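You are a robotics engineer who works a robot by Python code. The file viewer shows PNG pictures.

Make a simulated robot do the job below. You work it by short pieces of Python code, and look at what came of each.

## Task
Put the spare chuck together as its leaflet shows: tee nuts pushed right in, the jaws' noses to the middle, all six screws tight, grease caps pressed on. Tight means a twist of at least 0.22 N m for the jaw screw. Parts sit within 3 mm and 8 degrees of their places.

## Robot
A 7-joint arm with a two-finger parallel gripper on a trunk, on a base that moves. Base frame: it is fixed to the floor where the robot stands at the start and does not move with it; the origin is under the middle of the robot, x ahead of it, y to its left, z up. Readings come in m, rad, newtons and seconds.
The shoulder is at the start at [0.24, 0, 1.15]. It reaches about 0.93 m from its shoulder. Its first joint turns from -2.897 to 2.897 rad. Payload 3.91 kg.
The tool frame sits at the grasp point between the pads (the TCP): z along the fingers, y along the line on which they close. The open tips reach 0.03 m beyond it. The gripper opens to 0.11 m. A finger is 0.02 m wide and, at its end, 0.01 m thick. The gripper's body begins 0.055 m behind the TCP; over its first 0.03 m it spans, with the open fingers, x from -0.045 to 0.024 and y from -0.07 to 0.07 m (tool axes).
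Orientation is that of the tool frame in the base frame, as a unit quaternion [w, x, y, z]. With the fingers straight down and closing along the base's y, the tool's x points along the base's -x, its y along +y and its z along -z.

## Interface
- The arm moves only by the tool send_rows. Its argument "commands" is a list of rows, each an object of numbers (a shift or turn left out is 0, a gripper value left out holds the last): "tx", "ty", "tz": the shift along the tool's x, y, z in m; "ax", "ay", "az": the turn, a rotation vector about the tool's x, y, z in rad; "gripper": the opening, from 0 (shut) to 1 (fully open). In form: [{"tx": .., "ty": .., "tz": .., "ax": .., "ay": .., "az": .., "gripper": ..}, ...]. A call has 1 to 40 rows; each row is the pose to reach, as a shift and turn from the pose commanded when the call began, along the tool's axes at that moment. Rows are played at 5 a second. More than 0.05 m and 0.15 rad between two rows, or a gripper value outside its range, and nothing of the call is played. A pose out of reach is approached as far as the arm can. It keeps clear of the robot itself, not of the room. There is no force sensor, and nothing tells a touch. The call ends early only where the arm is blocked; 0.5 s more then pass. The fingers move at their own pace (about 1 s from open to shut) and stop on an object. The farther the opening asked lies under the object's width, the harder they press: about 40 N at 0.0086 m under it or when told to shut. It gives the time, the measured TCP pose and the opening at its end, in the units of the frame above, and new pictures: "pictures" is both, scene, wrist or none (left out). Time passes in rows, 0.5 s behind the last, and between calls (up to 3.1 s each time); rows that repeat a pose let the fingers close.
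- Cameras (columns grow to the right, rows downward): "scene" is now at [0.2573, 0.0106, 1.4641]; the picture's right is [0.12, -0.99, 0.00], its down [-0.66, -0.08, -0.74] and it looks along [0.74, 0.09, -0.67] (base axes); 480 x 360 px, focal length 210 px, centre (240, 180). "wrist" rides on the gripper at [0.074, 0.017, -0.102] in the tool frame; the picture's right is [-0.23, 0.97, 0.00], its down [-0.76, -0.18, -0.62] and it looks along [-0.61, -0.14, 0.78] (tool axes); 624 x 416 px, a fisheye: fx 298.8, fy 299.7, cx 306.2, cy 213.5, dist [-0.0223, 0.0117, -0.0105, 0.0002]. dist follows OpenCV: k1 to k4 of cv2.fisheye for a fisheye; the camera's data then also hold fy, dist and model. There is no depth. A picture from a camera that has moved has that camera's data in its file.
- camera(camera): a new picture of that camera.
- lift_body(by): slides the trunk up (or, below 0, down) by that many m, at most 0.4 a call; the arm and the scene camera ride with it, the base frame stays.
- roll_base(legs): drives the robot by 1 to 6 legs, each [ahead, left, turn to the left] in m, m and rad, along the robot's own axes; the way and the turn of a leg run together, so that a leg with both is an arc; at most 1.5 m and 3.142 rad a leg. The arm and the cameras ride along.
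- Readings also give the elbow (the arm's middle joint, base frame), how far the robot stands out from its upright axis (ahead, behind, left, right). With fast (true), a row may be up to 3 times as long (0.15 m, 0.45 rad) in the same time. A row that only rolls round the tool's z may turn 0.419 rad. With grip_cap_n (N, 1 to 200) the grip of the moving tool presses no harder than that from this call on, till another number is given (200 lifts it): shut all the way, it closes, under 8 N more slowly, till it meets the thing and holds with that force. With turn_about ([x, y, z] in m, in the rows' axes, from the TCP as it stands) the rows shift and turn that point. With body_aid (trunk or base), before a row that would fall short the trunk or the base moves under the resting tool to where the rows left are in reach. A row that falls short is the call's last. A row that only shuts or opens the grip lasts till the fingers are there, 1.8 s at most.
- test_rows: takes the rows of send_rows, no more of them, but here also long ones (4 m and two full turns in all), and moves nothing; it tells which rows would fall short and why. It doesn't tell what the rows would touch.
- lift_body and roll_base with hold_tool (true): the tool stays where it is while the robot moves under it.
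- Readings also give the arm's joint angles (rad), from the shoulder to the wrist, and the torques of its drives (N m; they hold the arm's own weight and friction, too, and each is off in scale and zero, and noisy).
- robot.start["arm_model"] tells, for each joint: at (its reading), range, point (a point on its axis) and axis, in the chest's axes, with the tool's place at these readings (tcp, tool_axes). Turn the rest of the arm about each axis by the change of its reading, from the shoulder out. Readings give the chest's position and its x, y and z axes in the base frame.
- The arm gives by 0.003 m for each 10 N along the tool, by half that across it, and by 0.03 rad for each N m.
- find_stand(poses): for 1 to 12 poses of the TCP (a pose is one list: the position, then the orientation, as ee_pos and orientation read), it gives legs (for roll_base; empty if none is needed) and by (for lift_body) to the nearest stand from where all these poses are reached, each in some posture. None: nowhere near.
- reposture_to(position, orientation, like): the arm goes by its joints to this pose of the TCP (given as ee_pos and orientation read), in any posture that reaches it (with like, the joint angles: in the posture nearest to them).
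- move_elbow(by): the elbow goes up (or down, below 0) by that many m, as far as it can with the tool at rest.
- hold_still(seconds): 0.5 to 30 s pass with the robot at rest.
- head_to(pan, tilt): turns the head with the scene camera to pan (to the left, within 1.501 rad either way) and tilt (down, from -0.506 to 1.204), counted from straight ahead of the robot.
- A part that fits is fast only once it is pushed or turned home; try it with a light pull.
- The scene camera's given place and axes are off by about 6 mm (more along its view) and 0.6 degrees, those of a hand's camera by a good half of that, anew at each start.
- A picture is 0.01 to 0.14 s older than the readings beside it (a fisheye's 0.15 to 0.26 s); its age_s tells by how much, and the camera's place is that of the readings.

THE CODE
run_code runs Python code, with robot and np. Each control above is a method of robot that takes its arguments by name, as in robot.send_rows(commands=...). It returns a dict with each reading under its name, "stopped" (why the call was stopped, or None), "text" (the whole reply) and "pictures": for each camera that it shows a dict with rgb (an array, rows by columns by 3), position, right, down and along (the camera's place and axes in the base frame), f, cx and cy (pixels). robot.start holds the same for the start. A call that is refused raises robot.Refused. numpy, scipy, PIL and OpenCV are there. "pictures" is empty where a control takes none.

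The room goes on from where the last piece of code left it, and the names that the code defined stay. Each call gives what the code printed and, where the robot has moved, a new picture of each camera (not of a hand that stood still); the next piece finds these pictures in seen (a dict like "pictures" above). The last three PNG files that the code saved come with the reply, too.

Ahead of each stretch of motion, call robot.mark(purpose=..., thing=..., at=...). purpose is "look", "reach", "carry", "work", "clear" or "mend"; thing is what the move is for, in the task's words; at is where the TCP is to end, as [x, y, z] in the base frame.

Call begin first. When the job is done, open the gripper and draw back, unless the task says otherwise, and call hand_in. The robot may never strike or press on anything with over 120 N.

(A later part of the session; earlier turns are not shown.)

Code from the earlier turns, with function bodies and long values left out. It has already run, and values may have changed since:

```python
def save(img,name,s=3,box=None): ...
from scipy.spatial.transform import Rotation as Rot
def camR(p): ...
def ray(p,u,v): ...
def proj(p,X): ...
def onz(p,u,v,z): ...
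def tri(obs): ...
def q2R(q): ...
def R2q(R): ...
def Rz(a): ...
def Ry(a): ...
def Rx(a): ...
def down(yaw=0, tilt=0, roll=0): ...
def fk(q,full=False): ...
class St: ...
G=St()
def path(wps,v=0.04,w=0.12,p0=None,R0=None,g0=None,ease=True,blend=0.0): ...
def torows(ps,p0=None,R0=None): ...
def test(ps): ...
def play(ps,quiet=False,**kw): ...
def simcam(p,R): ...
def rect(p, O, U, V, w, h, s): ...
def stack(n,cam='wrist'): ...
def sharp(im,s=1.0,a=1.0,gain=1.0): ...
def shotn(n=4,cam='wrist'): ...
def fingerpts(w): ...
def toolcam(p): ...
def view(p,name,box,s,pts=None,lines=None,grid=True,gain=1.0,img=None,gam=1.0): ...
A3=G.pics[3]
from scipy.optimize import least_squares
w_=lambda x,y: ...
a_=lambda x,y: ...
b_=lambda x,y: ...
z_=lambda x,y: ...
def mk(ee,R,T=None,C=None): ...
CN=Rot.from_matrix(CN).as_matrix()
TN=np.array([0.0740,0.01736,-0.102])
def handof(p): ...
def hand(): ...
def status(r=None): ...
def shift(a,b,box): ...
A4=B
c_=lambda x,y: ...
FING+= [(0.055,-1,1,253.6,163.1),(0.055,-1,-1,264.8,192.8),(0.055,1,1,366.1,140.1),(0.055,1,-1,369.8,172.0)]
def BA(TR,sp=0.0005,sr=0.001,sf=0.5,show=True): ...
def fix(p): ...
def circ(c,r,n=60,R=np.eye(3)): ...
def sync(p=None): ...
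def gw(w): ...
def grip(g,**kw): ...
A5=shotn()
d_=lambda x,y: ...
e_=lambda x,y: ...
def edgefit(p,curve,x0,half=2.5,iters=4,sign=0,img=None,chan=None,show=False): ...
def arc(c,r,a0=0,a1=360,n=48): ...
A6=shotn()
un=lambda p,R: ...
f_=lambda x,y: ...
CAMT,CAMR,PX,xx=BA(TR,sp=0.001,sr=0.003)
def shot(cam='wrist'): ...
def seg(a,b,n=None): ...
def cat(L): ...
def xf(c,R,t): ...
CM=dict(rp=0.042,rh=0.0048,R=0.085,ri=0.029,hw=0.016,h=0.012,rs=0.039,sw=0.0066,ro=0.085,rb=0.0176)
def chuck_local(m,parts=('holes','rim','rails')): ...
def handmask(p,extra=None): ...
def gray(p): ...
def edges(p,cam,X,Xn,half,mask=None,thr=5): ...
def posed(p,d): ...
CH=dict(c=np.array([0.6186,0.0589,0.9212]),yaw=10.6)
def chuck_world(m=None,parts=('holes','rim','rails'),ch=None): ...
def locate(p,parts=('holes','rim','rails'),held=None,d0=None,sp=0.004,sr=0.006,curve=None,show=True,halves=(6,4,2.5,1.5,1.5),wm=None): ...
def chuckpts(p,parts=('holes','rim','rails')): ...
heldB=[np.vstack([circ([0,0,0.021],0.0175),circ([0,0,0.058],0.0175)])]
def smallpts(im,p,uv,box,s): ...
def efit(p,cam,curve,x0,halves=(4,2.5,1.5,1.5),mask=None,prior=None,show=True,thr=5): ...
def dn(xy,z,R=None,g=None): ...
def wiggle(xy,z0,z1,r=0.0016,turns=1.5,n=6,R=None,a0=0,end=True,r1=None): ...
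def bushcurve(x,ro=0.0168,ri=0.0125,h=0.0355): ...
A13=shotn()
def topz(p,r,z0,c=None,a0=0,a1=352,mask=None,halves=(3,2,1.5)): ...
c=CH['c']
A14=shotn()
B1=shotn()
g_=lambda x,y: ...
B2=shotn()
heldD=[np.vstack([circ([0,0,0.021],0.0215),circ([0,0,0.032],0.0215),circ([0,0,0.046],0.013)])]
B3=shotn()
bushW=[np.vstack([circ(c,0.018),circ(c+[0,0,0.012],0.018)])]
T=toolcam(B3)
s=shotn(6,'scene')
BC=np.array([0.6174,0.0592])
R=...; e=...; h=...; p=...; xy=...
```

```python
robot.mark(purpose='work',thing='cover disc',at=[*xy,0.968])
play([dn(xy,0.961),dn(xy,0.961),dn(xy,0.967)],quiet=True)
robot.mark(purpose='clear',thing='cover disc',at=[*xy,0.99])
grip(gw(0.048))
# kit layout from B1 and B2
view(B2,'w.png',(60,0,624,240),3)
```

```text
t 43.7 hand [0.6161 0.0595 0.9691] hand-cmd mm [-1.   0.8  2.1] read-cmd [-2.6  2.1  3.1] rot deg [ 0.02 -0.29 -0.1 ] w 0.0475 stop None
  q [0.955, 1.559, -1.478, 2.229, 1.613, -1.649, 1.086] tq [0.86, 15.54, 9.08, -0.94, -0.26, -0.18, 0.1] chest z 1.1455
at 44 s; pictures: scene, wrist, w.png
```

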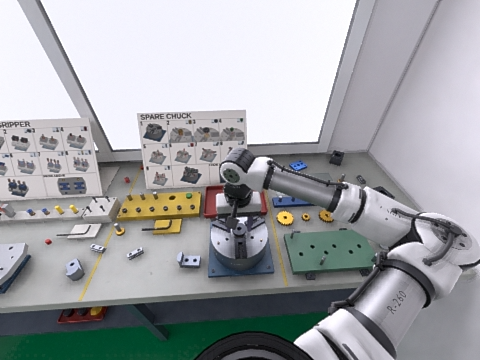

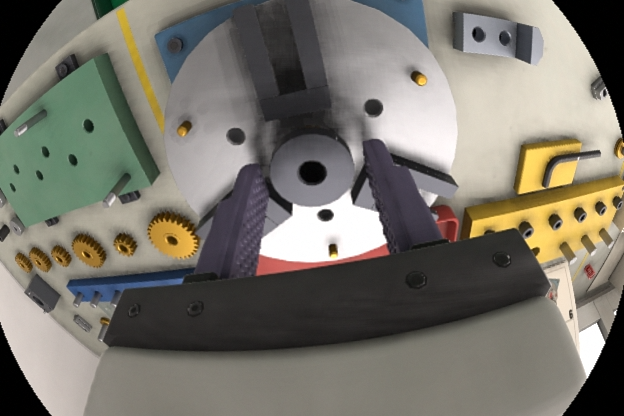

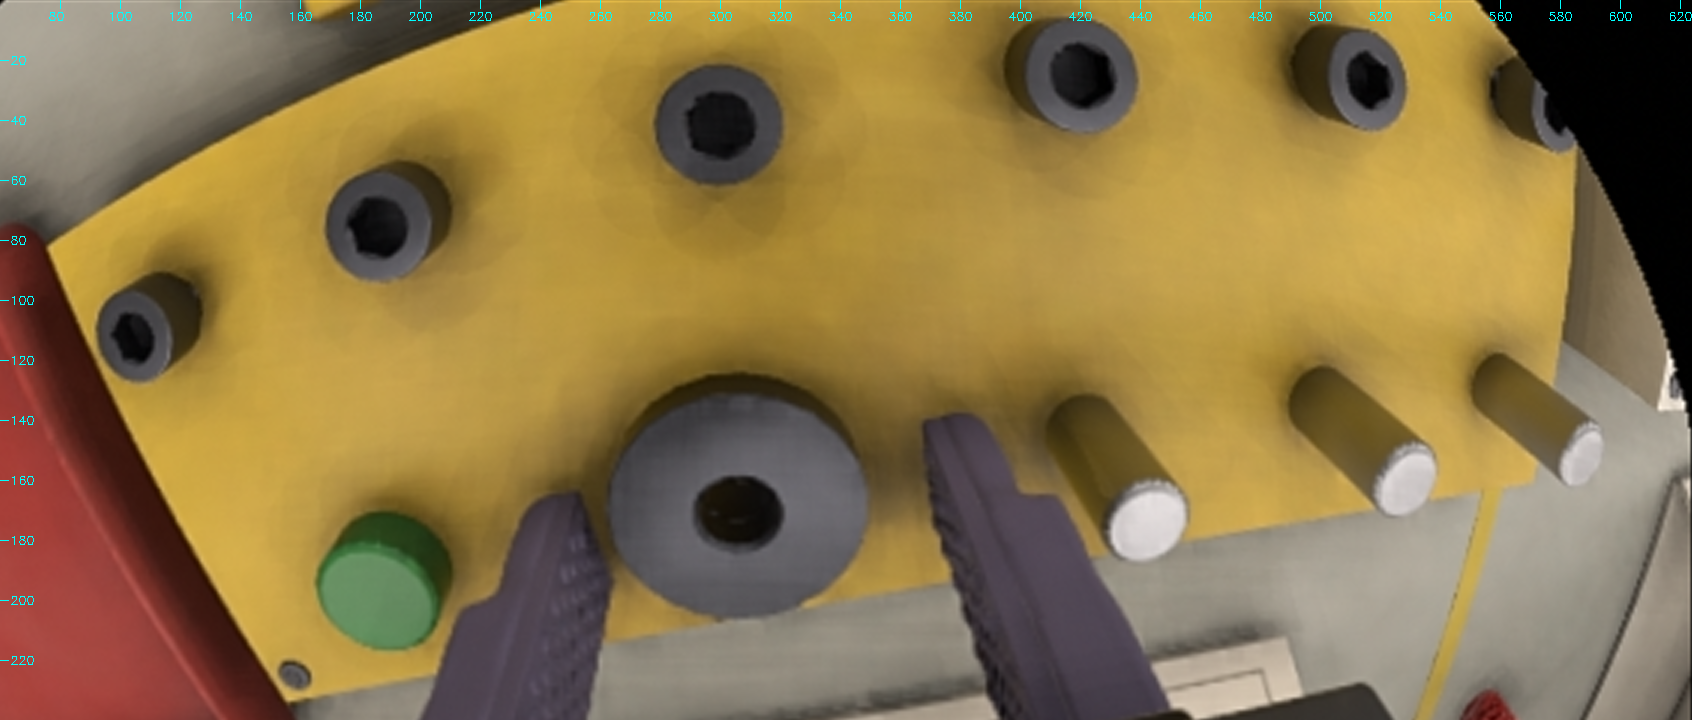

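```python
h_=lambda x,y:(B2,60+x/3,y/3)
B2['ee']=B2['cmd'][0]+[0,0.0008,0.0015];B2['dv']=np.zeros(6);fix(B2)
zb=B2['ee'][2]-0.0318
KP={'s1':(131,337,.012),'s2':(377,227,.012),'s3':(720,125,.012),'s4':(1083,75,.012),'s5':(1370,79,.012),'green':(378,600,.008),'disc':(738,512,.008),'pin1':(1146,522,.03),'pin2':(1406,480,.03),'pin3':(1581,453,.03),'yh2':(294,675,0),'yc':(48,248,0),'yc2':(291,701,0),'yc3':(1535,483,0)}
KQ={k:onz(*h_(x,y),zb+z) for k,(x,y,z) in KP.items()}
for k in KQ:print(k,KQ[k])
yawk=np.degrees(np.arctan2(*(KQ['s5']-KQ['s1'])[[1,0]]))-90;print(yawk,np.linalg.norm(KQ['s5']-KQ['s1'])/4)
KQ['s6']=KQ['s5']+(KQ['s5']-KQ['s1'])/4
nm=['s1','s2','s3','s4','s5','s6','pin1','pin2','pin3','green','disc']
def kit_curves(x,which=None,view_from=None):
    zb,rs,hs,rp,hp,rg,hg,rd,hd=x[:9];P=x[9:31].reshape(11,2);L=[]
    for k,q in zip(nm,P):
        if which is not None and k not in which: continue
        r,h={'s':(rs,hs),'p':(rp,hp),'g':(rg,hg),'d':(rd,hd)}[k[0]]
        L.append(arc([*q,zb+h],r,0,345,24))
        if view_from is not None:
            a=np.degrees(np.arctan2(*(view_from[:2]-x0k[9:31].reshape(11,2)[nm.index(k)])[::-1]));L.append(arc([*q,zb],r,a-50,a+50,10))
    return cat(L)
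x0k=np.r_[zb,.008,.012,.006,.03,.011,.008,.0207,.008,np.concatenate([KQ[k][:2] for k in nm])];xk=x0k.copy()
VS=[B1,B2];B1['dv']=np.zeros(6);fix(B1)
locate(B1,curve=kit_curves(xk),d0=np.zeros(6),halves=(8,5,3))
for half in (4,3,2,1.5,1.5):
    vf=[p['position'].copy() for p in VS];E=[edges(p,p,*kit_curves(xk,None,v),half,handmask(p)) for p,v in zip(VS,vf)]
    def f(x):
        P=x[9:31].reshape(11,2);r=[(np.linalg.norm(P[5]-P[0],keepdims=True)-0.24)/0.0001,x[37:40]/0.00005,x[40:43]/0.003,x[34:37]/0.003]
        for i,p in enumerate(VS):
            X=kit_curves(x,None,vf[i])[0];tg,n,ok=E[i];r.append(((proj(mk(*posed(p,x[31+6*i:37+6*i])),X[ok])-tg[ok])*n[ok]).sum(1)/0.6)
        return np.concatenate(r)
    s=least_squares(f,np.r_[xk,B1['dv'],B2['dv']],x_scale=1e-3,loss='cauchy',f_scale=max(.7,half/2.5));xk=s.x[:31]
    for i,p in enumerate(VS):p['dv']=s.x[31+6*i:37+6*i];fix(p)
print('zb,rs,hs,rp,hp,rg,hg,rd,hd',xk[:9]*1e3);print(dict(zip(nm,xk[9:31].reshape(11,2).round(4).tolist())));print(B1['dv']*1e3,B2['dv']*1e3,np.median(abs(s.fun))*.6)
KIT=dict(zip(nm,xk[9:31].reshape(11,2)))
view(B2,'w.png',(60,0,624,240),3,pts=proj(B2,kit_curves(xk,None,B2['position'])[0]))
```

```text
s1 [0.7379 0.2417 0.8817]
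s2 [0.729  0.2897 0.8817]
s3 [0.7199 0.3376 0.8817]
s4 [0.7107 0.3855 0.8817]
s5 [0.7014 0.4338 0.8817]
green [0.7952 0.2726 0.8777]
disc [0.7808 0.3379 0.8777]
pin1 [0.77   0.396  0.8997]
pin2 [0.761  0.4435 0.8997]
pin3 [0.7518 0.4906 0.8997]
yh2 [0.8191 0.2423 0.8697]
yc [0.7198 0.2173 0.8697]
yc2 [0.8265 0.2386 0.8697]
yc3 [0.7741 0.5198 0.8697]
10.76243437880774 0.04889364777429265
locate: n 258 med px 0.34 true-cmd mm [-0.45 -2.16  2.67] deg [-0.71  1.44  0.12] hand [0.773  0.3371 0.969 ]
zb,rs,hs,rp,hp,rg,hg,rd,hd [873.3649   8.0485   9.8613   6.4312  28.8552  10.8614   5.8452  20.0618   8.5519]
{'s1': [0.7375, 0.2435], 's2': [0.7287, 0.2904], 's3': [0.7197, 0.3375], 's4': [0.7108, 0.3848], 's5': [0.7019, 0.4321], 's6': [0.693, 0.4793], 'pin1': [0.7684, 0.3946], 'pin2': [0.7596, 0.441], 'pin3': [0.751, 0.4875], 'green': [0.7947, 0.2729], 'disc': [0.7788, 0.3379]}
[ -1.3573  -2.3472   1.7549 -10.695   11.5551   0.3477] [-0.      0.      0.      0.4103 -2.3764 -0.3478] 0.19058862283165304
at 44 s; pictures: w.png
```

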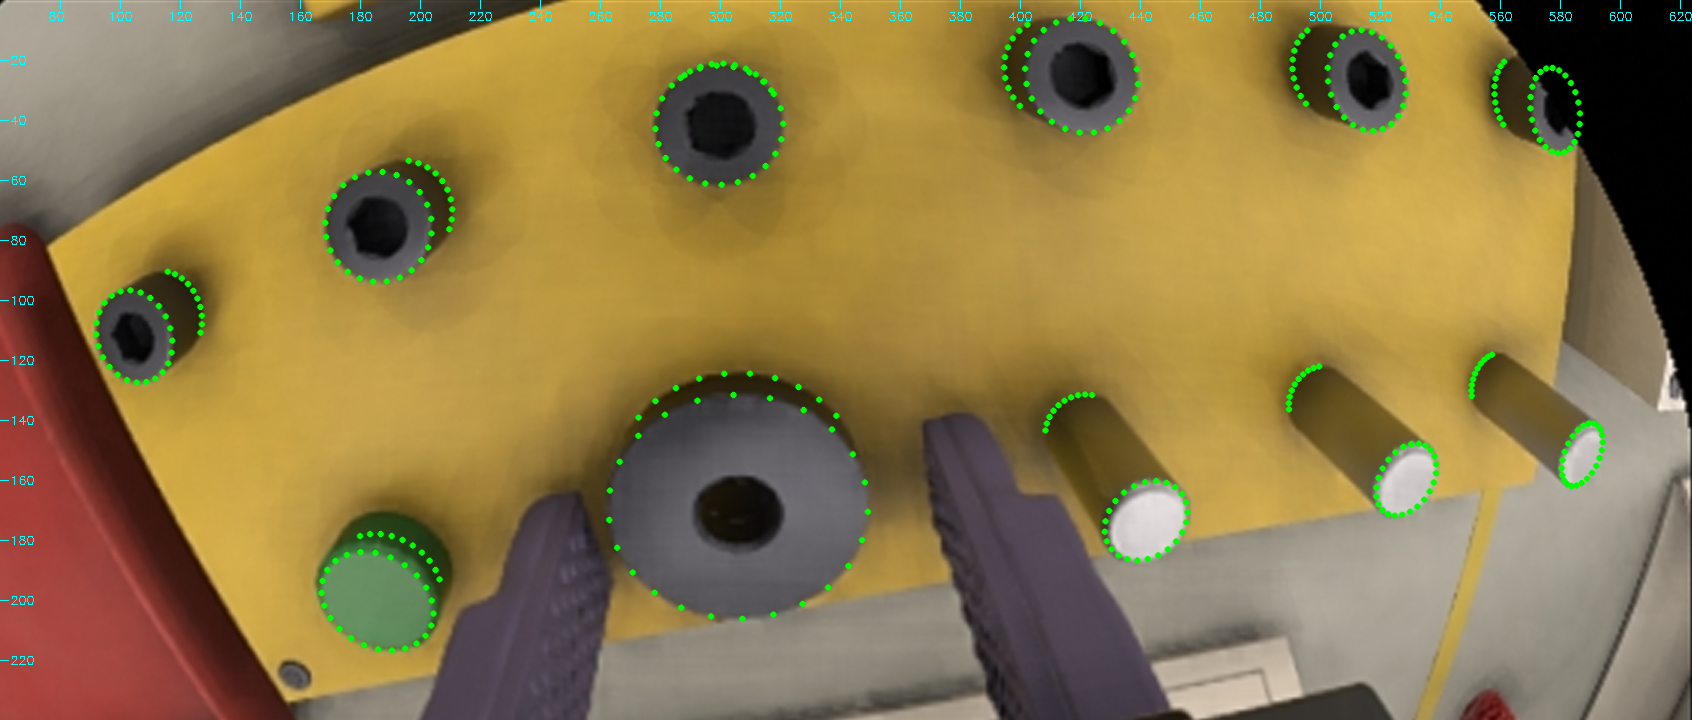

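```python
xk0=xk.copy()
def kitfit(xk,rd=0.0206,halves=(3,2,1.5,1.5)):
    for half in halves:
        vf=[p['position'].copy() for p in VS];E=[edges(p,p,*kit_curves(xk,None,v),half,handmask(p)) for p,v in zip(VS,vf)]
        def f(x):
            r=[[(x[7]-rd)/0.00002],x[37:40]/0.00005,x[40:43]/0.003,x[34:37]/0.006]
            for i,p in enumerate(VS):
                X=kit_curves(x,None,vf[i])[0];tg,n,ok=E[i];r.append(((proj(mk(*posed(p,x[31+6*i:37+6*i])),X[ok])-tg[ok])*n[ok]).sum(1)/0.6)
            return np.concatenate(r)
        s=least_squares(f,np.r_[xk,B1['dv'],B2['dv']],x_scale=1e-3,loss='soft_l1',f_scale=1);xk=s.x[:31]
        for i,p in enumerate(VS):p['dv']=s.x[31+6*i:37+6*i];fix(p)
    print('zb,rs,hs,rp,hp,rg,hg,rd,hd',xk[:9]*1e3);print(dict(zip(nm,xk[9:31].reshape(11,2).round(4).tolist())));print(B1['dv']*1e3,B2['dv']*1e3,np.median(abs(s.fun))*.6)
    return xk
xk[5]=0.0115;xk[6]=0.0105;xk[27:29]=onz(*h_(380,600),xk[0]+0.0105)[:2]
xk=kitfit(xk)
KIT=dict(zip(nm,xk[9:31].reshape(11,2)))
view(B1,'w.png',(140,0,560,200),4,pts=proj(B1,kit_curves(xk,None,B1['position'])[0]))
view(B2,'w2.png',(60,0,624,240),3,pts=proj(B2,kit_curves(xk,None,B2['position'])[0]))
```

```text
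zb,rs,hs,rp,hp,rg,hg,rd,hd [869.9005   8.2574  10.1734   6.5919  29.615   11.904    9.9946  20.6      8.8065]
{'s1': [0.7384, 0.2411], 's2': [0.7293, 0.2891], 's3': [0.7201, 0.3374], 's4': [0.7109, 0.386], 's5': [0.7018, 0.4346], 's6': [0.6926, 0.4831], 'pin1': [0.77, 0.396], 'pin2': [0.7611, 0.4437], 'pin3': [0.7522, 0.4915], 'green': [0.7933, 0.2735], 'disc': [0.7807, 0.3379]}
[-1.3864 -2.6599  3.2091 -7.906  12.8247  1.1221] [ 0.      0.     -0.      0.9845 -4.1674 -0.2802] 0.19314157237142843
at 44 s; pictures: w.png, w2.png
```

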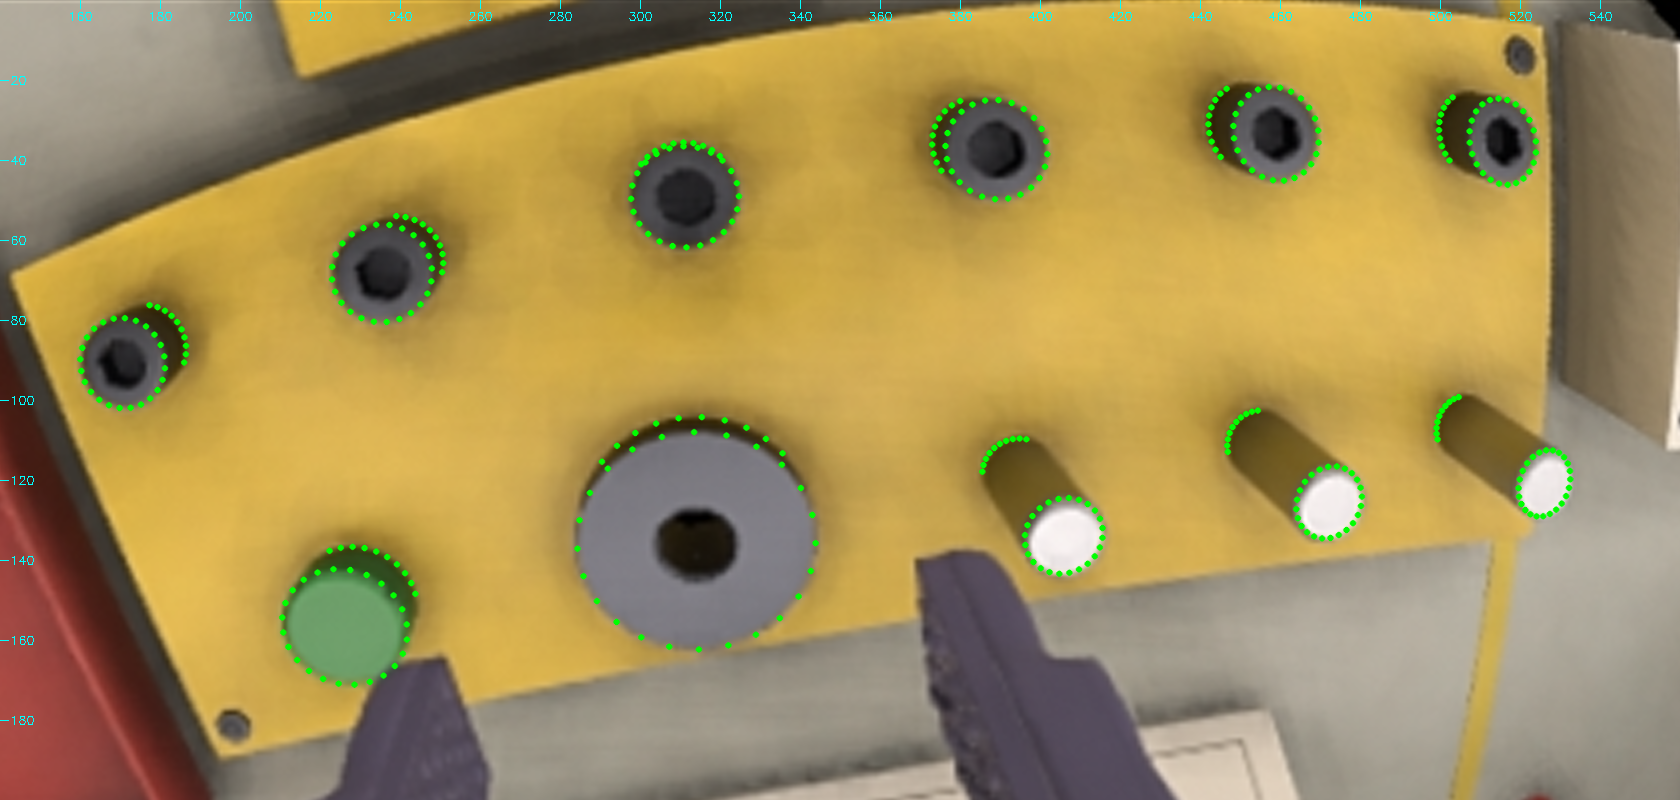

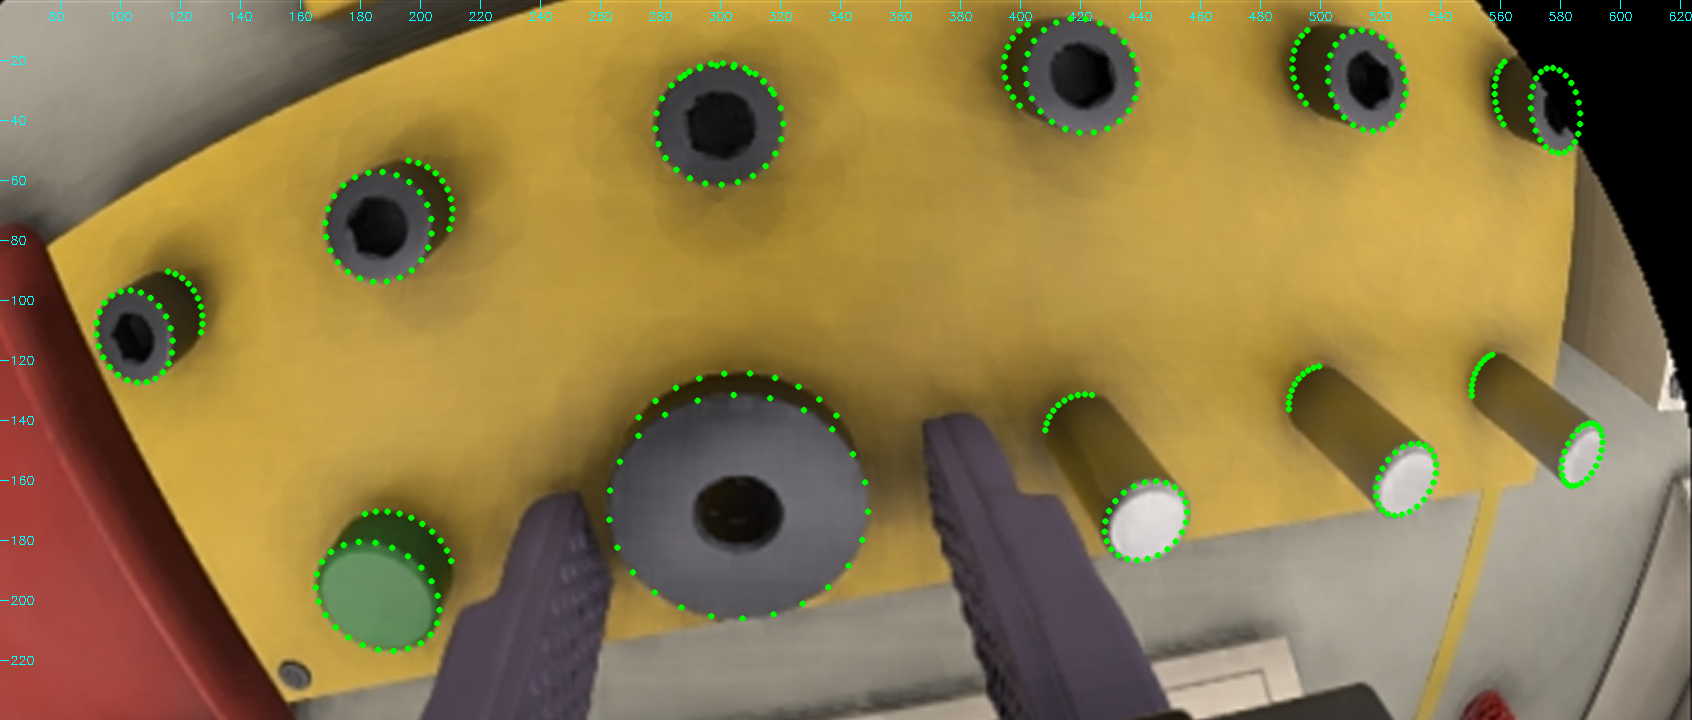

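```python
INT=dict(f=298.8,fy=299.7,cx=306.2,cy=213.5,dist=np.array([-0.0223,0.0117,-0.0105,0.0002]))
def mk(ee,R,T=None,C=None,I=None):
    T=CAMT if T is None else T;C=CAMR if C is None else C
    Rc=R@C;return dict(INT if I is None else I,model='fisheye',position=ee+R@T,right=Rc[:,0],down=Rc[:,1],along=Rc[:,2])
def toolcam(p=None): return mk(np.zeros(3),np.eye(3))
for p in (A3,A4,A5,A6,A13,A14,B1,B2,B3):
    tr=posed(p,p['dv']);p['ee'],p['R']=p['cmd'][0].copy(),p['cmd'][1].copy()
    p['dv']=np.r_[tr[0]-p['ee'],Rot.from_matrix(tr[1]@p['R'].T).as_rotvec()];fix(p)
for p in (A3,A4,A5,A6): 
    locate(p,held=heldB if p['w']<0.04 else None,d0=p['dv']+np.r_[0,0,0.002,0,0,0],halves=(4,3,2,1.5))
CV=[(A3,None),(A5,heldB),(A6,heldB),(A13,heldB),(A14,heldB),(B3,heldD)]
scr=['s1','s2','s3','s4','s5','s6']
KV=[(B1,None),(B2,None),(A3,scr),(A5,scr+['pin1','pin2','pin3']),(A6,scr),(B3,scr),(A13,scr[:5])]
keys=['rp','rh','R','ri','hw','h','rs','sw']
def joint(freeI,halves=(3,2,1.5),apply=False,st=None):
    views=list({p['id']:p for p,_ in CV+KV}.values());vi={p['id']:i for i,p in enumerate(views)};F=np.array(FING)
    x=np.r_[CAMT-TN,Rot.from_matrix(CAMR@CN.T).as_rotvec(),-0.0007,-0.0003,0.00045,np.zeros(5),CH['c'],np.radians(CH['yaw']),[CM[k] for k in keys],xk,np.concatenate([p['dv'] for p in views])]
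    def un(x):
        I=dict(f=298.8*(1+x[9]),fy=299.7*(1+x[9]+x[13]),cx=306.2+x[10]*300,cy=213.5+x[11]*300,dist=np.array([-0.0223+x[12],0.0117,-0.0105,0.0002]))
        m=dict(CM);m.update(zip(keys,x[18:26]))
        return TN+x[:3],Rot.from_rotvec(x[3:6]).as_matrix()@CN,I,dict(c=x[14:17],yaw=np.degrees(x[17])),m,x[26:57],x[57:].reshape(-1,6)
    for half in halves:
        T,C,I,ch,m,k,dv=un(x);cam=lambda p,dv=dv,T=T,C=C,I=I:mk(*posed(p,dv[vi[p['id']]]),T,C,I)
        EC=[edges(p,cam(p),*chuck_world(m,ch=ch),half,handmask(p,h)) for p,h in CV]
        vf=[cam(p)['position'] for p,_ in KV]
        EK=[edges(p,cam(p),*kit_curves(k,w,v),half,handmask(p)) for (p,w),v in zip(KV,vf)]
        def f(x):
            T,C,I,ch,m,k,dv=un(x);r=[x[:3]/0.003,x[3:6]/0.006,x[6:9]/[0.001,0.0005,0.0005],x[9:14]/(np.array([0.02,0.01,0.01,0.02,0.003]) if freeI else 1e-6),[(k[7]-0.0206)/0.0002]]
            r.append(((proj(mk(np.zeros(3),np.eye(3),T,C,I),np.stack([F[:,2]*(.01+x[6]),F[:,1]*(F[:,0]/2+x[8]),0*F[:,0]+.03+x[7]],1))-F[:,3:])/0.4).ravel())
            cams={}
            for i,p in enumerate(views):
                h,R=posed(p,dv[i]);cams[p['id']]=mk(h,R,T,C,I)
                r+=[(h-p['rd'][0])/0.0012,Rot.from_matrix(R@p['rd'][1].T).as_rotvec()/0.002]
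            X=chuck_world(m,ch=ch)[0]
            for (p,_),(tg,n,ok) in zip(CV,EC): e=((proj(cams[p['id']],X[ok])-tg[ok])*n[ok]).sum(1)/0.6;r.append(np.sign(e)*np.sqrt(0.5*np.log1p(e*e/0.5)))
            for (p,w),v,(tg,n,ok) in zip(KV,vf,EK): e=((proj(cams[p['id']],kit_curves(k,w,v)[0][ok])-tg[ok])*n[ok]).sum(1)/0.6;r.append(np.sign(e)*np.sqrt(0.5*np.log1p(e*e/0.5)))
            return np.concatenate(r)
        s=least_squares(f,x,x_scale=1e-3,max_nfev=8);x=s.x
    T,C,I,ch,m,k,dv=un(x);sd=np.sqrt(np.diag(np.linalg.pinv(s.jac.T@s.jac)))
    print('cost',round(s.cost,1),len(s.fun),'dT',x[:3]*1e3,'dR',np.degrees(x[3:6]),'fing',x[6:9]*1e3,'\n I',I,'sd',sd[9:14]*[300,300,300,1,300],'\n',ch,{a:round(float(b)*1e3,2) for a,b in m.items()},'\n kit',k[:9]*1e3,'pitch',np.linalg.norm(k[19:21]-k[9:11])/5)
    for i,p in enumerate(views):
        h,R=posed(p,dv[i]);print(p['id'],'true-read',np.round((h-p['rd'][0])*1e3,1),np.round(np.degrees(Rot.from_matrix(R@p['rd'][1].T).as_rotvec()),2),'true-cmd',np.round(dv[i,:3]*1e3,1),np.round(np.degrees(dv[i,3:]),2))
    return un(x),views
import time;t0=time.time()
J0=joint(False);print(time.time()-t0);J1=joint(True)
```

```text
locate: n 348 med px 0.2 true-cmd mm [ 0.01 -2.35 -1.44] deg [-0.59 -0.74  0.23] hand [0.5911 0.3057 0.9869]
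locate: n 219 med px 0.2 true-cmd mm [-0.69 -2.46 -3.4 ] deg [-0.36  0.04  0.3 ] hand [0.5853 0.3075 0.9316]
locate: n 247 med px 0.19 true-cmd mm [-0.7   0.92  1.79] deg [-0.19 -0.05  0.2 ] hand [0.6057 0.0998 1.0224]
locate: n 210 med px 0.2 true-cmd mm [-1.44  1.38  3.68] deg [-0.06 -0.02  0.2 ] hand [0.6173 0.0596 0.9924]
cost 352.3 3099 dT [-0.6432 -3.7385  2.8463] dR [ 0.0706 -0.2129 -0.1684] fing [-0.6708 -0.0899  0.4736] 
 I {'f': np.float64(298.79999975762), 'fy': np.float64(299.70000002418897), 'cx': np.float64(306.199999970691), 'cy': np.float64(213.49999985668552), 'dist': array([-0.0223,  0.0117, -0.0105,  0.0002])} sd [0.0003 0.0003 0.0003 0.     0.0003] 
 {'c': array([0.6183, 0.0584, 0.9225]), 'yaw': np.float64(10.496070088777445)} {'rp': 42.52, 'rh': 5.08, 'R': 85.07, 'ri': 29.53, 'hw': 16.15, 'h': 12.13, 'rs': 40.69, 'sw': 6.46, 'ro': 85.0, 'rb': 17.6} 
 kit [869.8481   8.0247  10.9094   6.5172  29.1176  11.8559   9.7687  20.4735   8.4221] pitch 0.0482879283351576
3 true-read [ 0.9  1.  -1.3] [-0.04 -0.32  0.01] true-cmd [-0.1  1.   0.9] [-0.07 -0.08  0.15]
7 true-read [-1.5  0.5  0.4] [ 0.08 -0.02 -0.01] true-cmd [-1.7  0.4  2.6] [0.22 0.03 0.25]
8 true-read [-0.6  2.   2.7] [0.08 0.11 0.01] true-cmd [-2.2  0.7  4. ] [0.22 0.08 0.24]
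15 true-read [ 1.  -1.4 -0.6] [0.01 0.04 0.04] true-cmd [-1.1 -0.3  0.3] [-0.    0.11  0.09]
16 true-read [ 0.2 -0.9 -0.7] [-0.01  0.02  0.06] true-cmd [-0.1 -0.2  8.7] [ 0.02 -0.29  0.03]
19 true-read [ 1.3 -0.6 -0.1] [-0.03  0.09 -0.08] true-cmd [-1.4  0.   2.1] [ 0.02  0.02 -0.04]
17 true-read [-1.9 -1.6  1.1] [-0.1   0.14  0.03] true-cmd [-3.7  0.5  2.3] [-0.32  0.11 -0.08]
18 true-read [ 0.6  1.1 -1.5] [ 0.02 -0.07 -0.07] true-cmd [-0.3  2.6  0.1] [ 0.18 -0.19 -0.11]
37.806405544281006
cost 353.1 3107 dT [-2.0988 -3.9741  4.0128] dR [ 0.1474  0.0654 -0.0736] fing [-0.6876 -0.1215  0.49  ] 
 I {'f': np.float64(295.1139623427646), 'fy': np.float64(295.75561004533193), 'cx': np.float64(305.51488165328277), 'cy': np.float64(212.9663550239543), 'dist': array([-0.0162,  0.0117, -0.0105,  0.0002])} sd [0.8904 0.8333 0.6544 0.0015 0.312 ] 
 {'c': array([0.6182, 0.0582, 0.9225]), 'yaw': np.float64(10.461355830099)} {'rp': 42.57, 'rh': 5.07, 'R': 85.09, 'ri': 29.47, 'hw': 16.16, 'h': 12.06, 'rs': 40.59, 'sw': 6.45, 'ro': 85.0, 'rb': 17.6} 
 kit [870.1539   8.0408  10.8981   6.5403  29.1436  11.8816   9.8936  20.481    8.6162] pitch 0.048433137313185846
3 true-read [ 1.2  1.1 -1.4] [ 0.05 -0.27  0.02] true-cmd [0.1 1.1 0.7] [ 0.01 -0.03  0.16]
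7 true-read [-1.   0.3 -0.1] [ 0.07 -0.03 -0.02] true-cmd [-1.2  0.3  2.1] [0.21 0.02 0.24]
8 true-read [-0.4  1.8  2.5] [ 0.03  0.11 -0.01] true-cmd [-2.1  0.5  3.8] [0.17 0.08 0.22]
15 true-read [ 1.  -1.6 -0.6] [-0.02  0.07  0.05] true-cmd [-1.2 -0.5  0.2] [-0.03  0.14  0.1 ]
16 true-read [ 0.1 -1.1 -0.7] [-0.01  0.01  0.04] true-cmd [-0.2 -0.4  8.7] [ 0.02 -0.3   0.02]
19 true-read [ 1.5 -0.8 -0.3] [-0.06  0.09 -0.1 ] true-cmd [-1.2 -0.2  1.9] [-0.02  0.02 -0.06]
17 true-read [-2.1 -1.2  1.4] [-0.08  0.12  0.02] true-cmd [-3.9  0.9  2.7] [-0.3   0.1  -0.09]
18 true-read [-0.2  1.6 -0.8] [ 0.04 -0.09 -0.07] true-cmd [-1.1  3.1  0.9] [ 0.2  -0.21 -0.11]
at 44 s; pictures: none, as the robot has not moved
```

```python
(T_,C_,I_,ch_,m_,k_,dv_),views=J0
CAMT,CAMR=T_,C_;CH=dict(c=np.array(ch_['c']),yaw=float(ch_['yaw']));CM=dict(m_);xk=k_.copy();KIT=dict(zip(nm,xk[9:31].reshape(11,2)));c=CH['c']
for p,d in zip(views,dv_):p['dv']=d.copy();fix(p)
B4=shotn();discW=[np.vstack([circ(c+[0,0,0.01],0.022),circ(c+[0,0,0.022],0.022)])]
locate(B4,wm=discW)
for r in (0.0205,0.021):
    x=efit(B4,B4,lambda x:cat([arc(c+x[:3],r,0,352),arc(c+x[:3],x[3],n=24)]),[0,0,0.021,0.0068],mask=handmask(B4))
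    efit(B4,B4,lambda y:arc(c+[x[0],x[1],y[0]],r,160,220,20),[x[2]-0.0085],halves=(2,1.5))
print('bush')
for p in (A13,B3):
    efit(p,p,lambda x:cat([arc(c+x[:3],x[3],0 if p is A13 else 120,352 if p is A13 else 255)]),[-0.0005,0,0.012,0.0168],prior=[.0003,.0005,.01,.002],halves=(2,1.5,1.5))
print('bore');efit(A5,A5,lambda x:arc(c+[x[0],x[1],0],x[2]),[0,0,0.0178],halves=(2,1.5))
view(B4,'w.png',(250,100,380,220),8,gam=.7)
```

```text
locate: n 200 med px 0.2 true-cmd mm [-0.97  0.31  1.59] deg [ 0.16 -0.3  -0.03] hand [0.6161 0.059  0.9686]
efit n 65 / 72 med px 0.29 x [-2.32  0.08 21.74  6.86]
efit n 17 / 20 med px 0.17 x [13.11]
efit n 65 / 72 med px 0.28 x [-0.5   0.09 18.75  7.05]
efit n 17 / 20 med px 0.19 x [9.93]
bush
efit n 48 / 48 med px 0.2 x [-0.5   0.21 10.98 16.85]
efit n 48 / 48 med px 0.2 x [-0.51  0.36 10.17 17.12]
bore
efit n 48 / 48 med px 0.23 x [-0.85  0.55 17.64]
at 44 s; pictures: w.png
```

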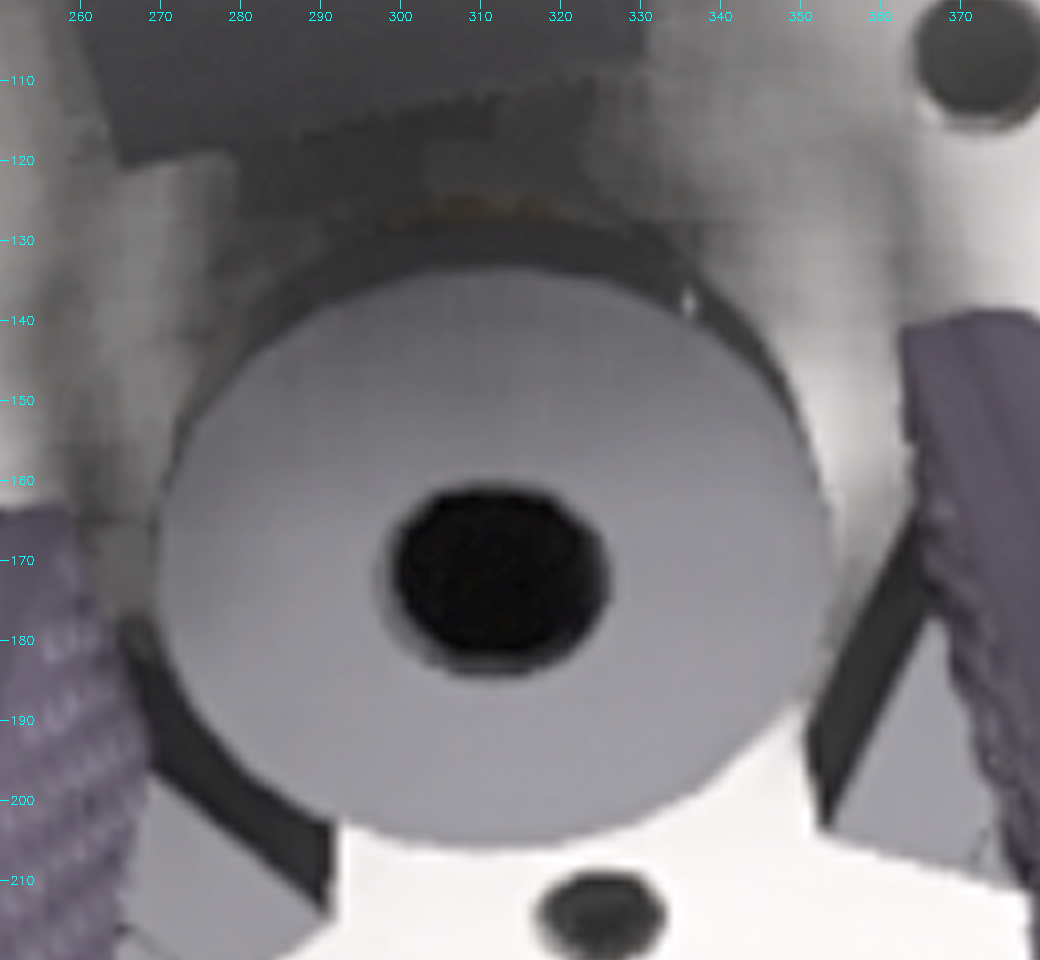

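```python
# kit parameters: zb,rs,hs,rp,hp,rg,hg,rd,hd, 11 xy, lift of the screws
def kit_curves(x,which=None,view_from=None):
    zb,rs,hs,rp,hp,rg,hg,rd,hd=x[:9];P=x[9:31].reshape(11,2);L=[]
    for k,q in zip(nm,P):
        if which is not None and k not in which: continue
        r,h={'s':(rs,hs),'p':(rp,hp),'g':(rg,hg),'d':(rd,hd)}[k[0]];z=zb+(x[31] if k[0]=='s' else 0)
        L.append(arc([*q,z+h],r,0,345,24))
        if view_from is not None:
            a=np.degrees(np.arctan2(*(view_from[:2]-x0k[9:31].reshape(11,2)[nm.index(k)])[::-1]));L.append(arc([*q,z],r,a-50,a+50,10))
    return cat(L)
xk=np.r_[xk[:31],0.0]
def joint(halves=(2.5,1.5,1.5)):
    views=list({p['id']:p for p,_ in CV+KV}.values());vi={p['id']:i for i,p in enumerate(views)};F=np.array(FING)
    x=np.r_[CAMT-TN,Rot.from_matrix(CAMR@CN.T).as_rotvec(),-0.0007,-0.0001,0.00045,-0.0005,0,0.0187,CH['c'],np.radians(CH['yaw']),[CM[k] for k in keys],xk,np.concatenate([p['dv'] for p in views])]
    def un(x):
        m=dict(CM);m.update(zip(keys,x[16:24]))
        return TN+x[:3],Rot.from_rotvec(x[3:6]).as_matrix()@CN,x[9:12],dict(c=x[12:15],yaw=np.degrees(x[15])),m,x[24:56],x[56:].reshape(-1,6)
    rob=lambda e:np.sign(e)*np.sqrt(2*0.25*(np.sqrt(1+e*e/0.25)-1))
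    for half in halves:
        T,C,dc,ch,m,k,dv=un(x);cam=lambda p,dv=dv,T=T,C=C:mk(*posed(p,dv[vi[p['id']]]),T,C)
        EC=[edges(p,cam(p),*chuck_world(m,ch=ch),half,handmask(p,h)) for p,h in CV]
        vf=[cam(p)['position'] for p,_ in KV]
        EK=[edges(p,cam(p),*kit_curves(k,w,v),half,handmask(p)) for (p,w),v in zip(KV,vf)]
        ED=edges(B4,cam(B4),*arc(ch['c']+dc,k[7]),half,handmask(B4))
        def f(x):
            T,C,dc,ch,m,k,dv=un(x);r=[x[:3]/0.003,x[3:6]/0.006,x[6:9]/[0.001,0.0005,0.0005],[(dc[0]+0.0003)/0.0005]]
            r.append(((proj(mk(np.zeros(3),np.eye(3),T,C),np.stack([F[:,2]*(.01+x[6]),F[:,1]*(F[:,0]/2+x[8]),0*F[:,0]+.03+x[7]],1))-F[:,3:])/0.4).ravel())
            cams={}
            for i,p in enumerate(views):
                h,R=posed(p,dv[i]);cams[p['id']]=mk(h,R,T,C)
                r+=[(h-p['rd'][0])/0.0012,Rot.from_matrix(R@p['rd'][1].T).as_rotvec()/0.002]
            X=chuck_world(m,ch=ch)[0]
            for (p,_),(tg,n,ok) in zip(CV,EC): r.append(rob(((proj(cams[p['id']],X[ok])-tg[ok])*n[ok]).sum(1)/0.6))
            for (p,w),v,(tg,n,ok) in zip(KV,vf,EK): r.append(rob(((proj(cams[p['id']],kit_curves(k,w,v)[0][ok])-tg[ok])*n[ok]).sum(1)/0.6))
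            tg,n,ok=ED;r.append(rob(((proj(cams[B4['id']],arc(ch['c']+dc,k[7])[0][ok])-tg[ok])*n[ok]).sum(1)/0.6))
            return np.concatenate(r)
        s=least_squares(f,x,x_scale=1e-3,max_nfev=10);x=s.x
    T,C,dc,ch,m,k,dv=un(x);sd=np.sqrt(np.diag(np.linalg.pinv(s.jac.T@s.jac)))
    print('cost',round(s.cost,1),len(s.fun),'dT',x[:3]*1e3,sd[:3]*1e3,'dR',np.degrees(x[3:6]),np.degrees(sd[3:6]),'fing',x[6:9]*1e3,'disc',dc*1e3,'\n',ch,{a:round(float(b)*1e3,2) for a,b in m.items()},'sd R',sd[18]*1e3,'\n kit',k[:9]*1e3,'lift',k[31]*1e3,'pitch',np.linalg.norm(k[19:21]-k[9:11])/5,np.linalg.norm(k[25:27]-k[21:23])/2)
    for i,p in enumerate(views):
        h,R=posed(p,dv[i]);print(p['id'],'true-read',np.round((h-p['rd'][0])*1e3,1),np.round(np.degrees(Rot.from_matrix(R@p['rd'][1].T).as_rotvec()),2),'true-cmd',np.round(dv[i,:3]*1e3,1),np.round(np.degrees(dv[i,3:]),2),'over face',round((h[2]-ch['c'][2])*1e3,1))
    return un(x),views
CV.append((B4,heldD))
J2=joint()
```

```text
cost 428.6 3356 dT [-0.7043 -3.7958  2.7999] [0.3878 0.201  0.7854] dR [ 0.0488 -0.1843 -0.1721] [0.0512 0.0656 0.0803] fing [-0.6729 -0.09    0.4738] disc [-0.9296  0.1568 19.353 ] 
 {'c': array([0.6182, 0.0585, 0.9227]), 'yaw': np.float64(10.487695842858686)} {'rp': 42.48, 'rh': 5.07, 'R': 84.98, 'ri': 29.48, 'hw': 16.13, 'h': 12.16, 'rs': 40.66, 'sw': 6.42, 'ro': 85.0, 'rb': 17.6} sd R 0.261427741288863 
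 kit [868.3373   8.0336  10.7556   6.5292  29.5645  11.9429   9.9819  20.8002   8.1839] lift 1.7313801609878778 pitch 0.04830090496849414 0.048259277960149824
3 true-read [ 0.8  0.9 -1.2] [-0.05 -0.37  0.03] true-cmd [-0.2  0.9  1. ] [-0.09 -0.13  0.17] over face 66.6
7 true-read [-1.4  0.6  0.4] [ 0.04  0.01 -0.02] true-cmd [-1.5  0.6  2.7] [0.18 0.07 0.23] over face 100.6
8 true-read [-0.5  2.1  2.7] [0.08 0.13 0.  ] true-cmd [-2.2  0.8  4. ] [0.22 0.1  0.24] over face 70.0
15 true-read [ 1.  -1.3 -0.6] [0.02 0.06 0.04] true-cmd [-1.1 -0.2  0.3] [0.01 0.13 0.09] over face 42.6
16 true-read [ 0.2 -0.8 -0.6] [-0.03  0.01  0.05] true-cmd [-0.1 -0.1  8.7] [ 0.   -0.3   0.03] over face 43.3
19 true-read [ 1.3 -0.5 -0.1] [-0.03  0.1  -0.09] true-cmd [-1.4  0.1  2.1] [ 0.02  0.03 -0.04] over face 76.4
26 true-read [ 0.1 -0.3 -0.4] [ 0.06 -0.01  0.05] true-cmd [-0.9  0.5  1.6] [ 0.08 -0.29 -0.05] over face 46.0
17 true-read [-2.1 -1.8  1.4] [-0.06  0.05  0.01] true-cmd [-4.   0.4  2.6] [-0.29  0.02 -0.1 ] over face 45.0
18 true-read [ 0.6  1.1 -1.6] [-0.01  0.02 -0.09] true-cmd [-0.4  2.6  0. ] [ 0.15 -0.11 -0.13] over face -22.6
at 44 s; pictures: none, as the robot has not moved
```

```python
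(T_,C_,dc_,ch_,m_,k_,dv_),views=J2
CAMT,CAMR=T_,C_;CH=dict(c=np.array(ch_['c']),yaw=float(ch_['yaw']));CM=dict(m_);xk=k_.copy();KIT=dict(zip(nm,xk[9:31].reshape(11,2)));c=CH['c'];zb=xk[0]
for p,d in zip(views,dv_):p['dv']=d.copy();fix(p)
DC=c+dc_;INKIT=[k for k in nm if k!='disc'];YK=10.6
def lockit(p,held=None,skip=(),**kw):
    return locate(p,curve=kit_curves(xk,[k for k in INKIT if k not in skip],p['position']),held=held,sr=0.003,**kw)
g=KIT['green'];print(g,zb)
robot.mark(purpose='reach',thing='green plug',at=[*g,0.902])
xy=g+[0.001,-0.0015]
play(path([((c[0]+.002,c[1]+.004,1.0),down(YK),gw(0.045)),((0.74,0.21,0.99),down(YK),gw(0.04)),((*xy,0.95),down(YK),gw(0.036)),((*xy,0.922),down(YK),gw(0.036),0.02)],blend=0.7))
p=shotn(2);h,R=lockit(p);e=g-(h+R@[-0.0005,0,0.028])[:2];print('err',e*1e3)
view(p,'w.png',(200,0,560,240),4,pts=proj(p,kit_curves(xk,INKIT,p['position'])[0]))
```

```text
[0.7926 0.2754] 0.8683372555007961
t 46.6 hand [0.7927 0.2755 0.9249] hand-cmd mm [-0.9  1.6  2.9] read-cmd [-1.1  1.   3.9] rot deg [-0.03  0.17 -0.02] w 0.0359 stop None
  q [0.182, 1.513, -1.56, 1.286, 1.515, -1.566, 0.922] tq [0.97, 22.22, 10.46, 0.31, -0.16, -0.03, 0.07] chest z 1.1546
locate: n 257 med px 0.2 true-cmd mm [-0.05  2.35  1.  ] deg [ 0.16 -0.11 -0.06] hand [0.7936 0.2762 0.923 ]
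err [-1.4982 -1.0176]
at 47 s; pictures: scene, wrist, w.png
```

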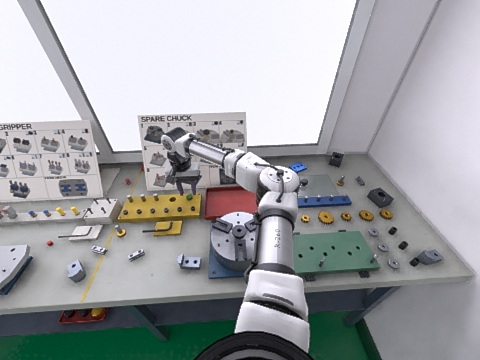

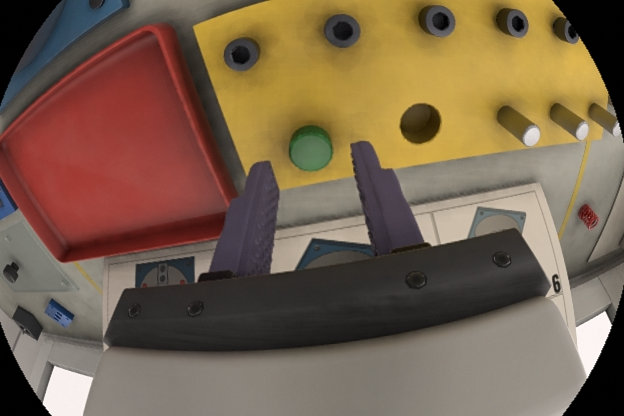

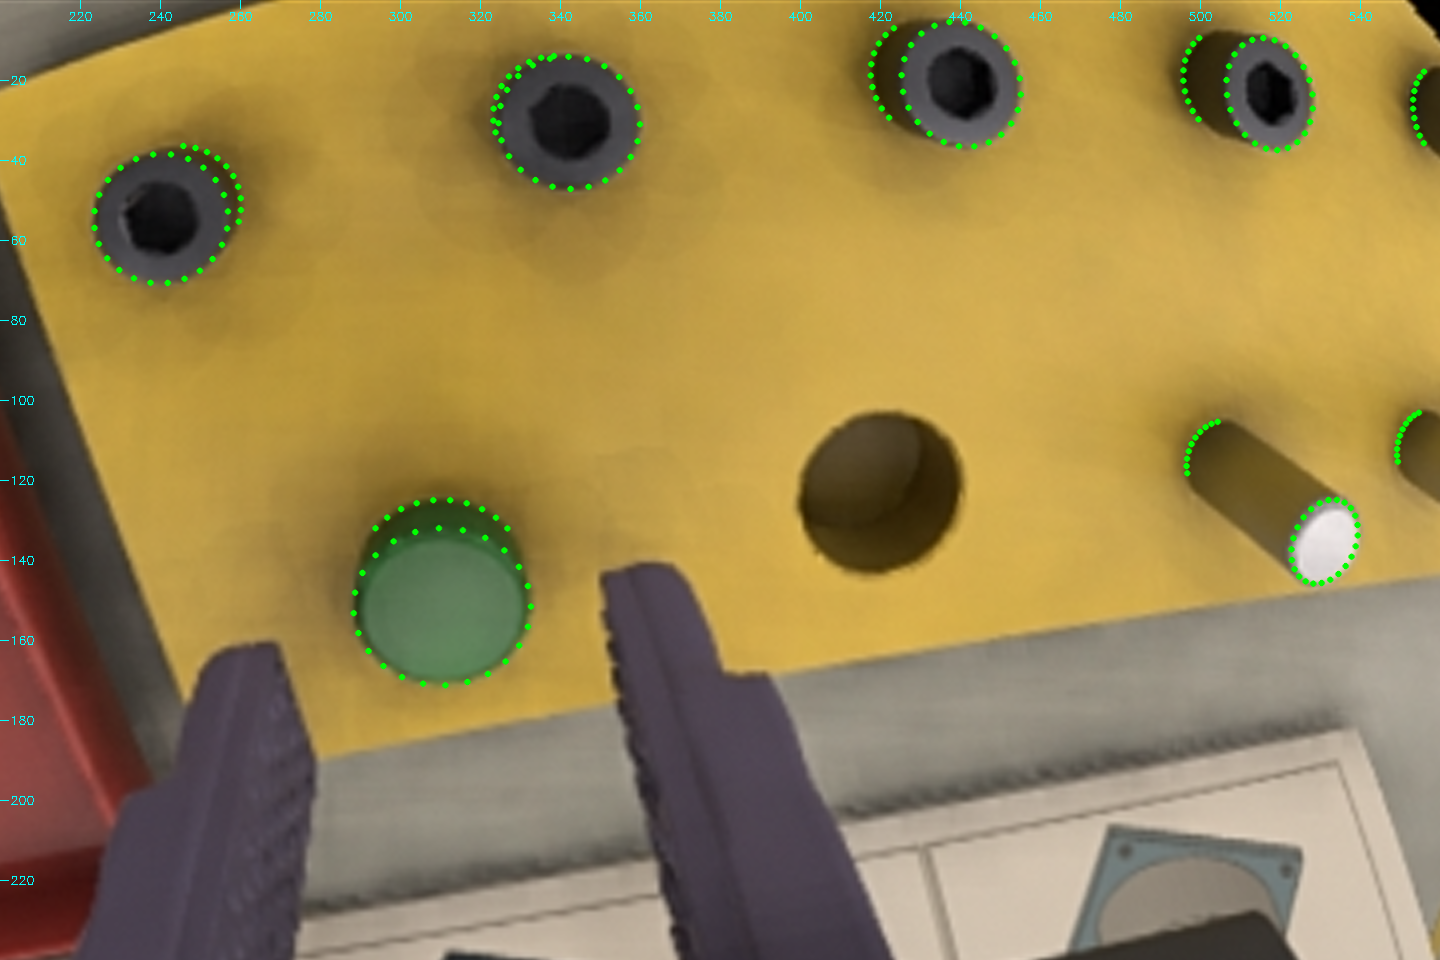

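```python
xy=xy+e
play(path([((*xy,0.9005),down(YK),gw(0.032))],v=0.011),quiet=True);grip(0.0)
P1=shotn(3);h,R=lockit(P1,skip=['green'])
ing=R.T@(np.r_[g,zb]-h);print('plug base in tool',ing*1e3)
T=toolcam()
def cyl(x,r,hh,a=(-45,70)): return cat([arc([x[0],x[1],x[2]-hh],r,130,250,24),arc(x[:3],r,*a,24)])
xg=efit(P1,T,lambda x:cyl([x[0],x[1],ing[2]],xk[5],xk[6]),ing[:2],halves=(3,2,1.5))
robot.mark(purpose='carry',thing='green plug',at=[DC[0],DC[1],0.995])
xy2=DC[:2]+[0.001,-0.0003]
play(path([((*xy,0.922),down(YK),0,0.012),((0.78,0.26,0.975),down(YK)),((0.67,0.13,1.015),down(YK)),((*xy2,1.015),down(YK)),((*xy2,0.999),down(YK),0,0.012)],blend=0.6))
heldG=[np.vstack([circ([0,0,0.022],0.0125),circ([0,0,0.035],0.0125)])]
P2=shotn(3);h,R=locate(P2,held=heldG,wm=discW)
xg2=efit(P2,T,lambda x:cyl([x[0],x[1],ing[2]],xk[5],xk[6]),xg,halves=(3,2,1.5))
print('err',(DC-(h+R@np.r_[xg2,ing[2]+0.012]))*1e3)
view(P2,'w.png',(255,90,370,210),9,gam=.7,pts=np.vstack([proj(T,cyl([*xg2,ing[2]],xk[5],xk[6])[0]),proj(P2,circ(DC,0.007,24)),proj(P2,circ(DC,0.0208,48))]))
```

```text
t 48.6 hand [0.7904 0.2748 0.9023] hand-cmd mm [-1.7  1.9  1.8] read-cmd [0.2 0.5 3.4] rot deg [-0.02  0.21 -0.09] w 0.0223 stop None
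  q [0.185, 1.48, -1.574, 1.288, 1.485, -1.541, 0.922] tq [0.74, 22.6, 10.26, 0.02, -0.17, -0.01, 0.07] chest z 1.1546
locate: n 208 med px 0.28 true-cmd mm [0.69 2.71 0.41] deg [ 0.23  0.13 -0.06] hand [0.7928 0.2756 0.9009]
plug base in tool [ 0.1692 -0.2927 32.5714]
efit n 48 / 48 med px 0.25 x [ 0.32 -0.3 ]
t 51.5 hand [0.6158 0.0573 0.9977] hand-cmd mm [-2.5 -1.1 -1.3] read-cmd [-1.9 -0.6  0.9] rot deg [-0.05  0.18  0.  ] w 0.0223 stop None
  q [0.949, 1.517, -1.443, 2.22, 1.607, -1.705, 1.087] tq [0.46, 15.64, 9.94, -0.71, -0.24, 0.07, 0.06] chest z 1.1709
locate: n 250 med px 0.2 true-cmd mm [0.31 0.02 2.91] deg [-0.07  0.36 -0.04] hand [0.6186 0.0584 1.0019]
efit n 47 / 48 med px 0.22 x [ 0.42 -0.26]
err [ -0.6708   0.664  -15.3368]
at 52 s; pictures: scene, wrist, w.png
```

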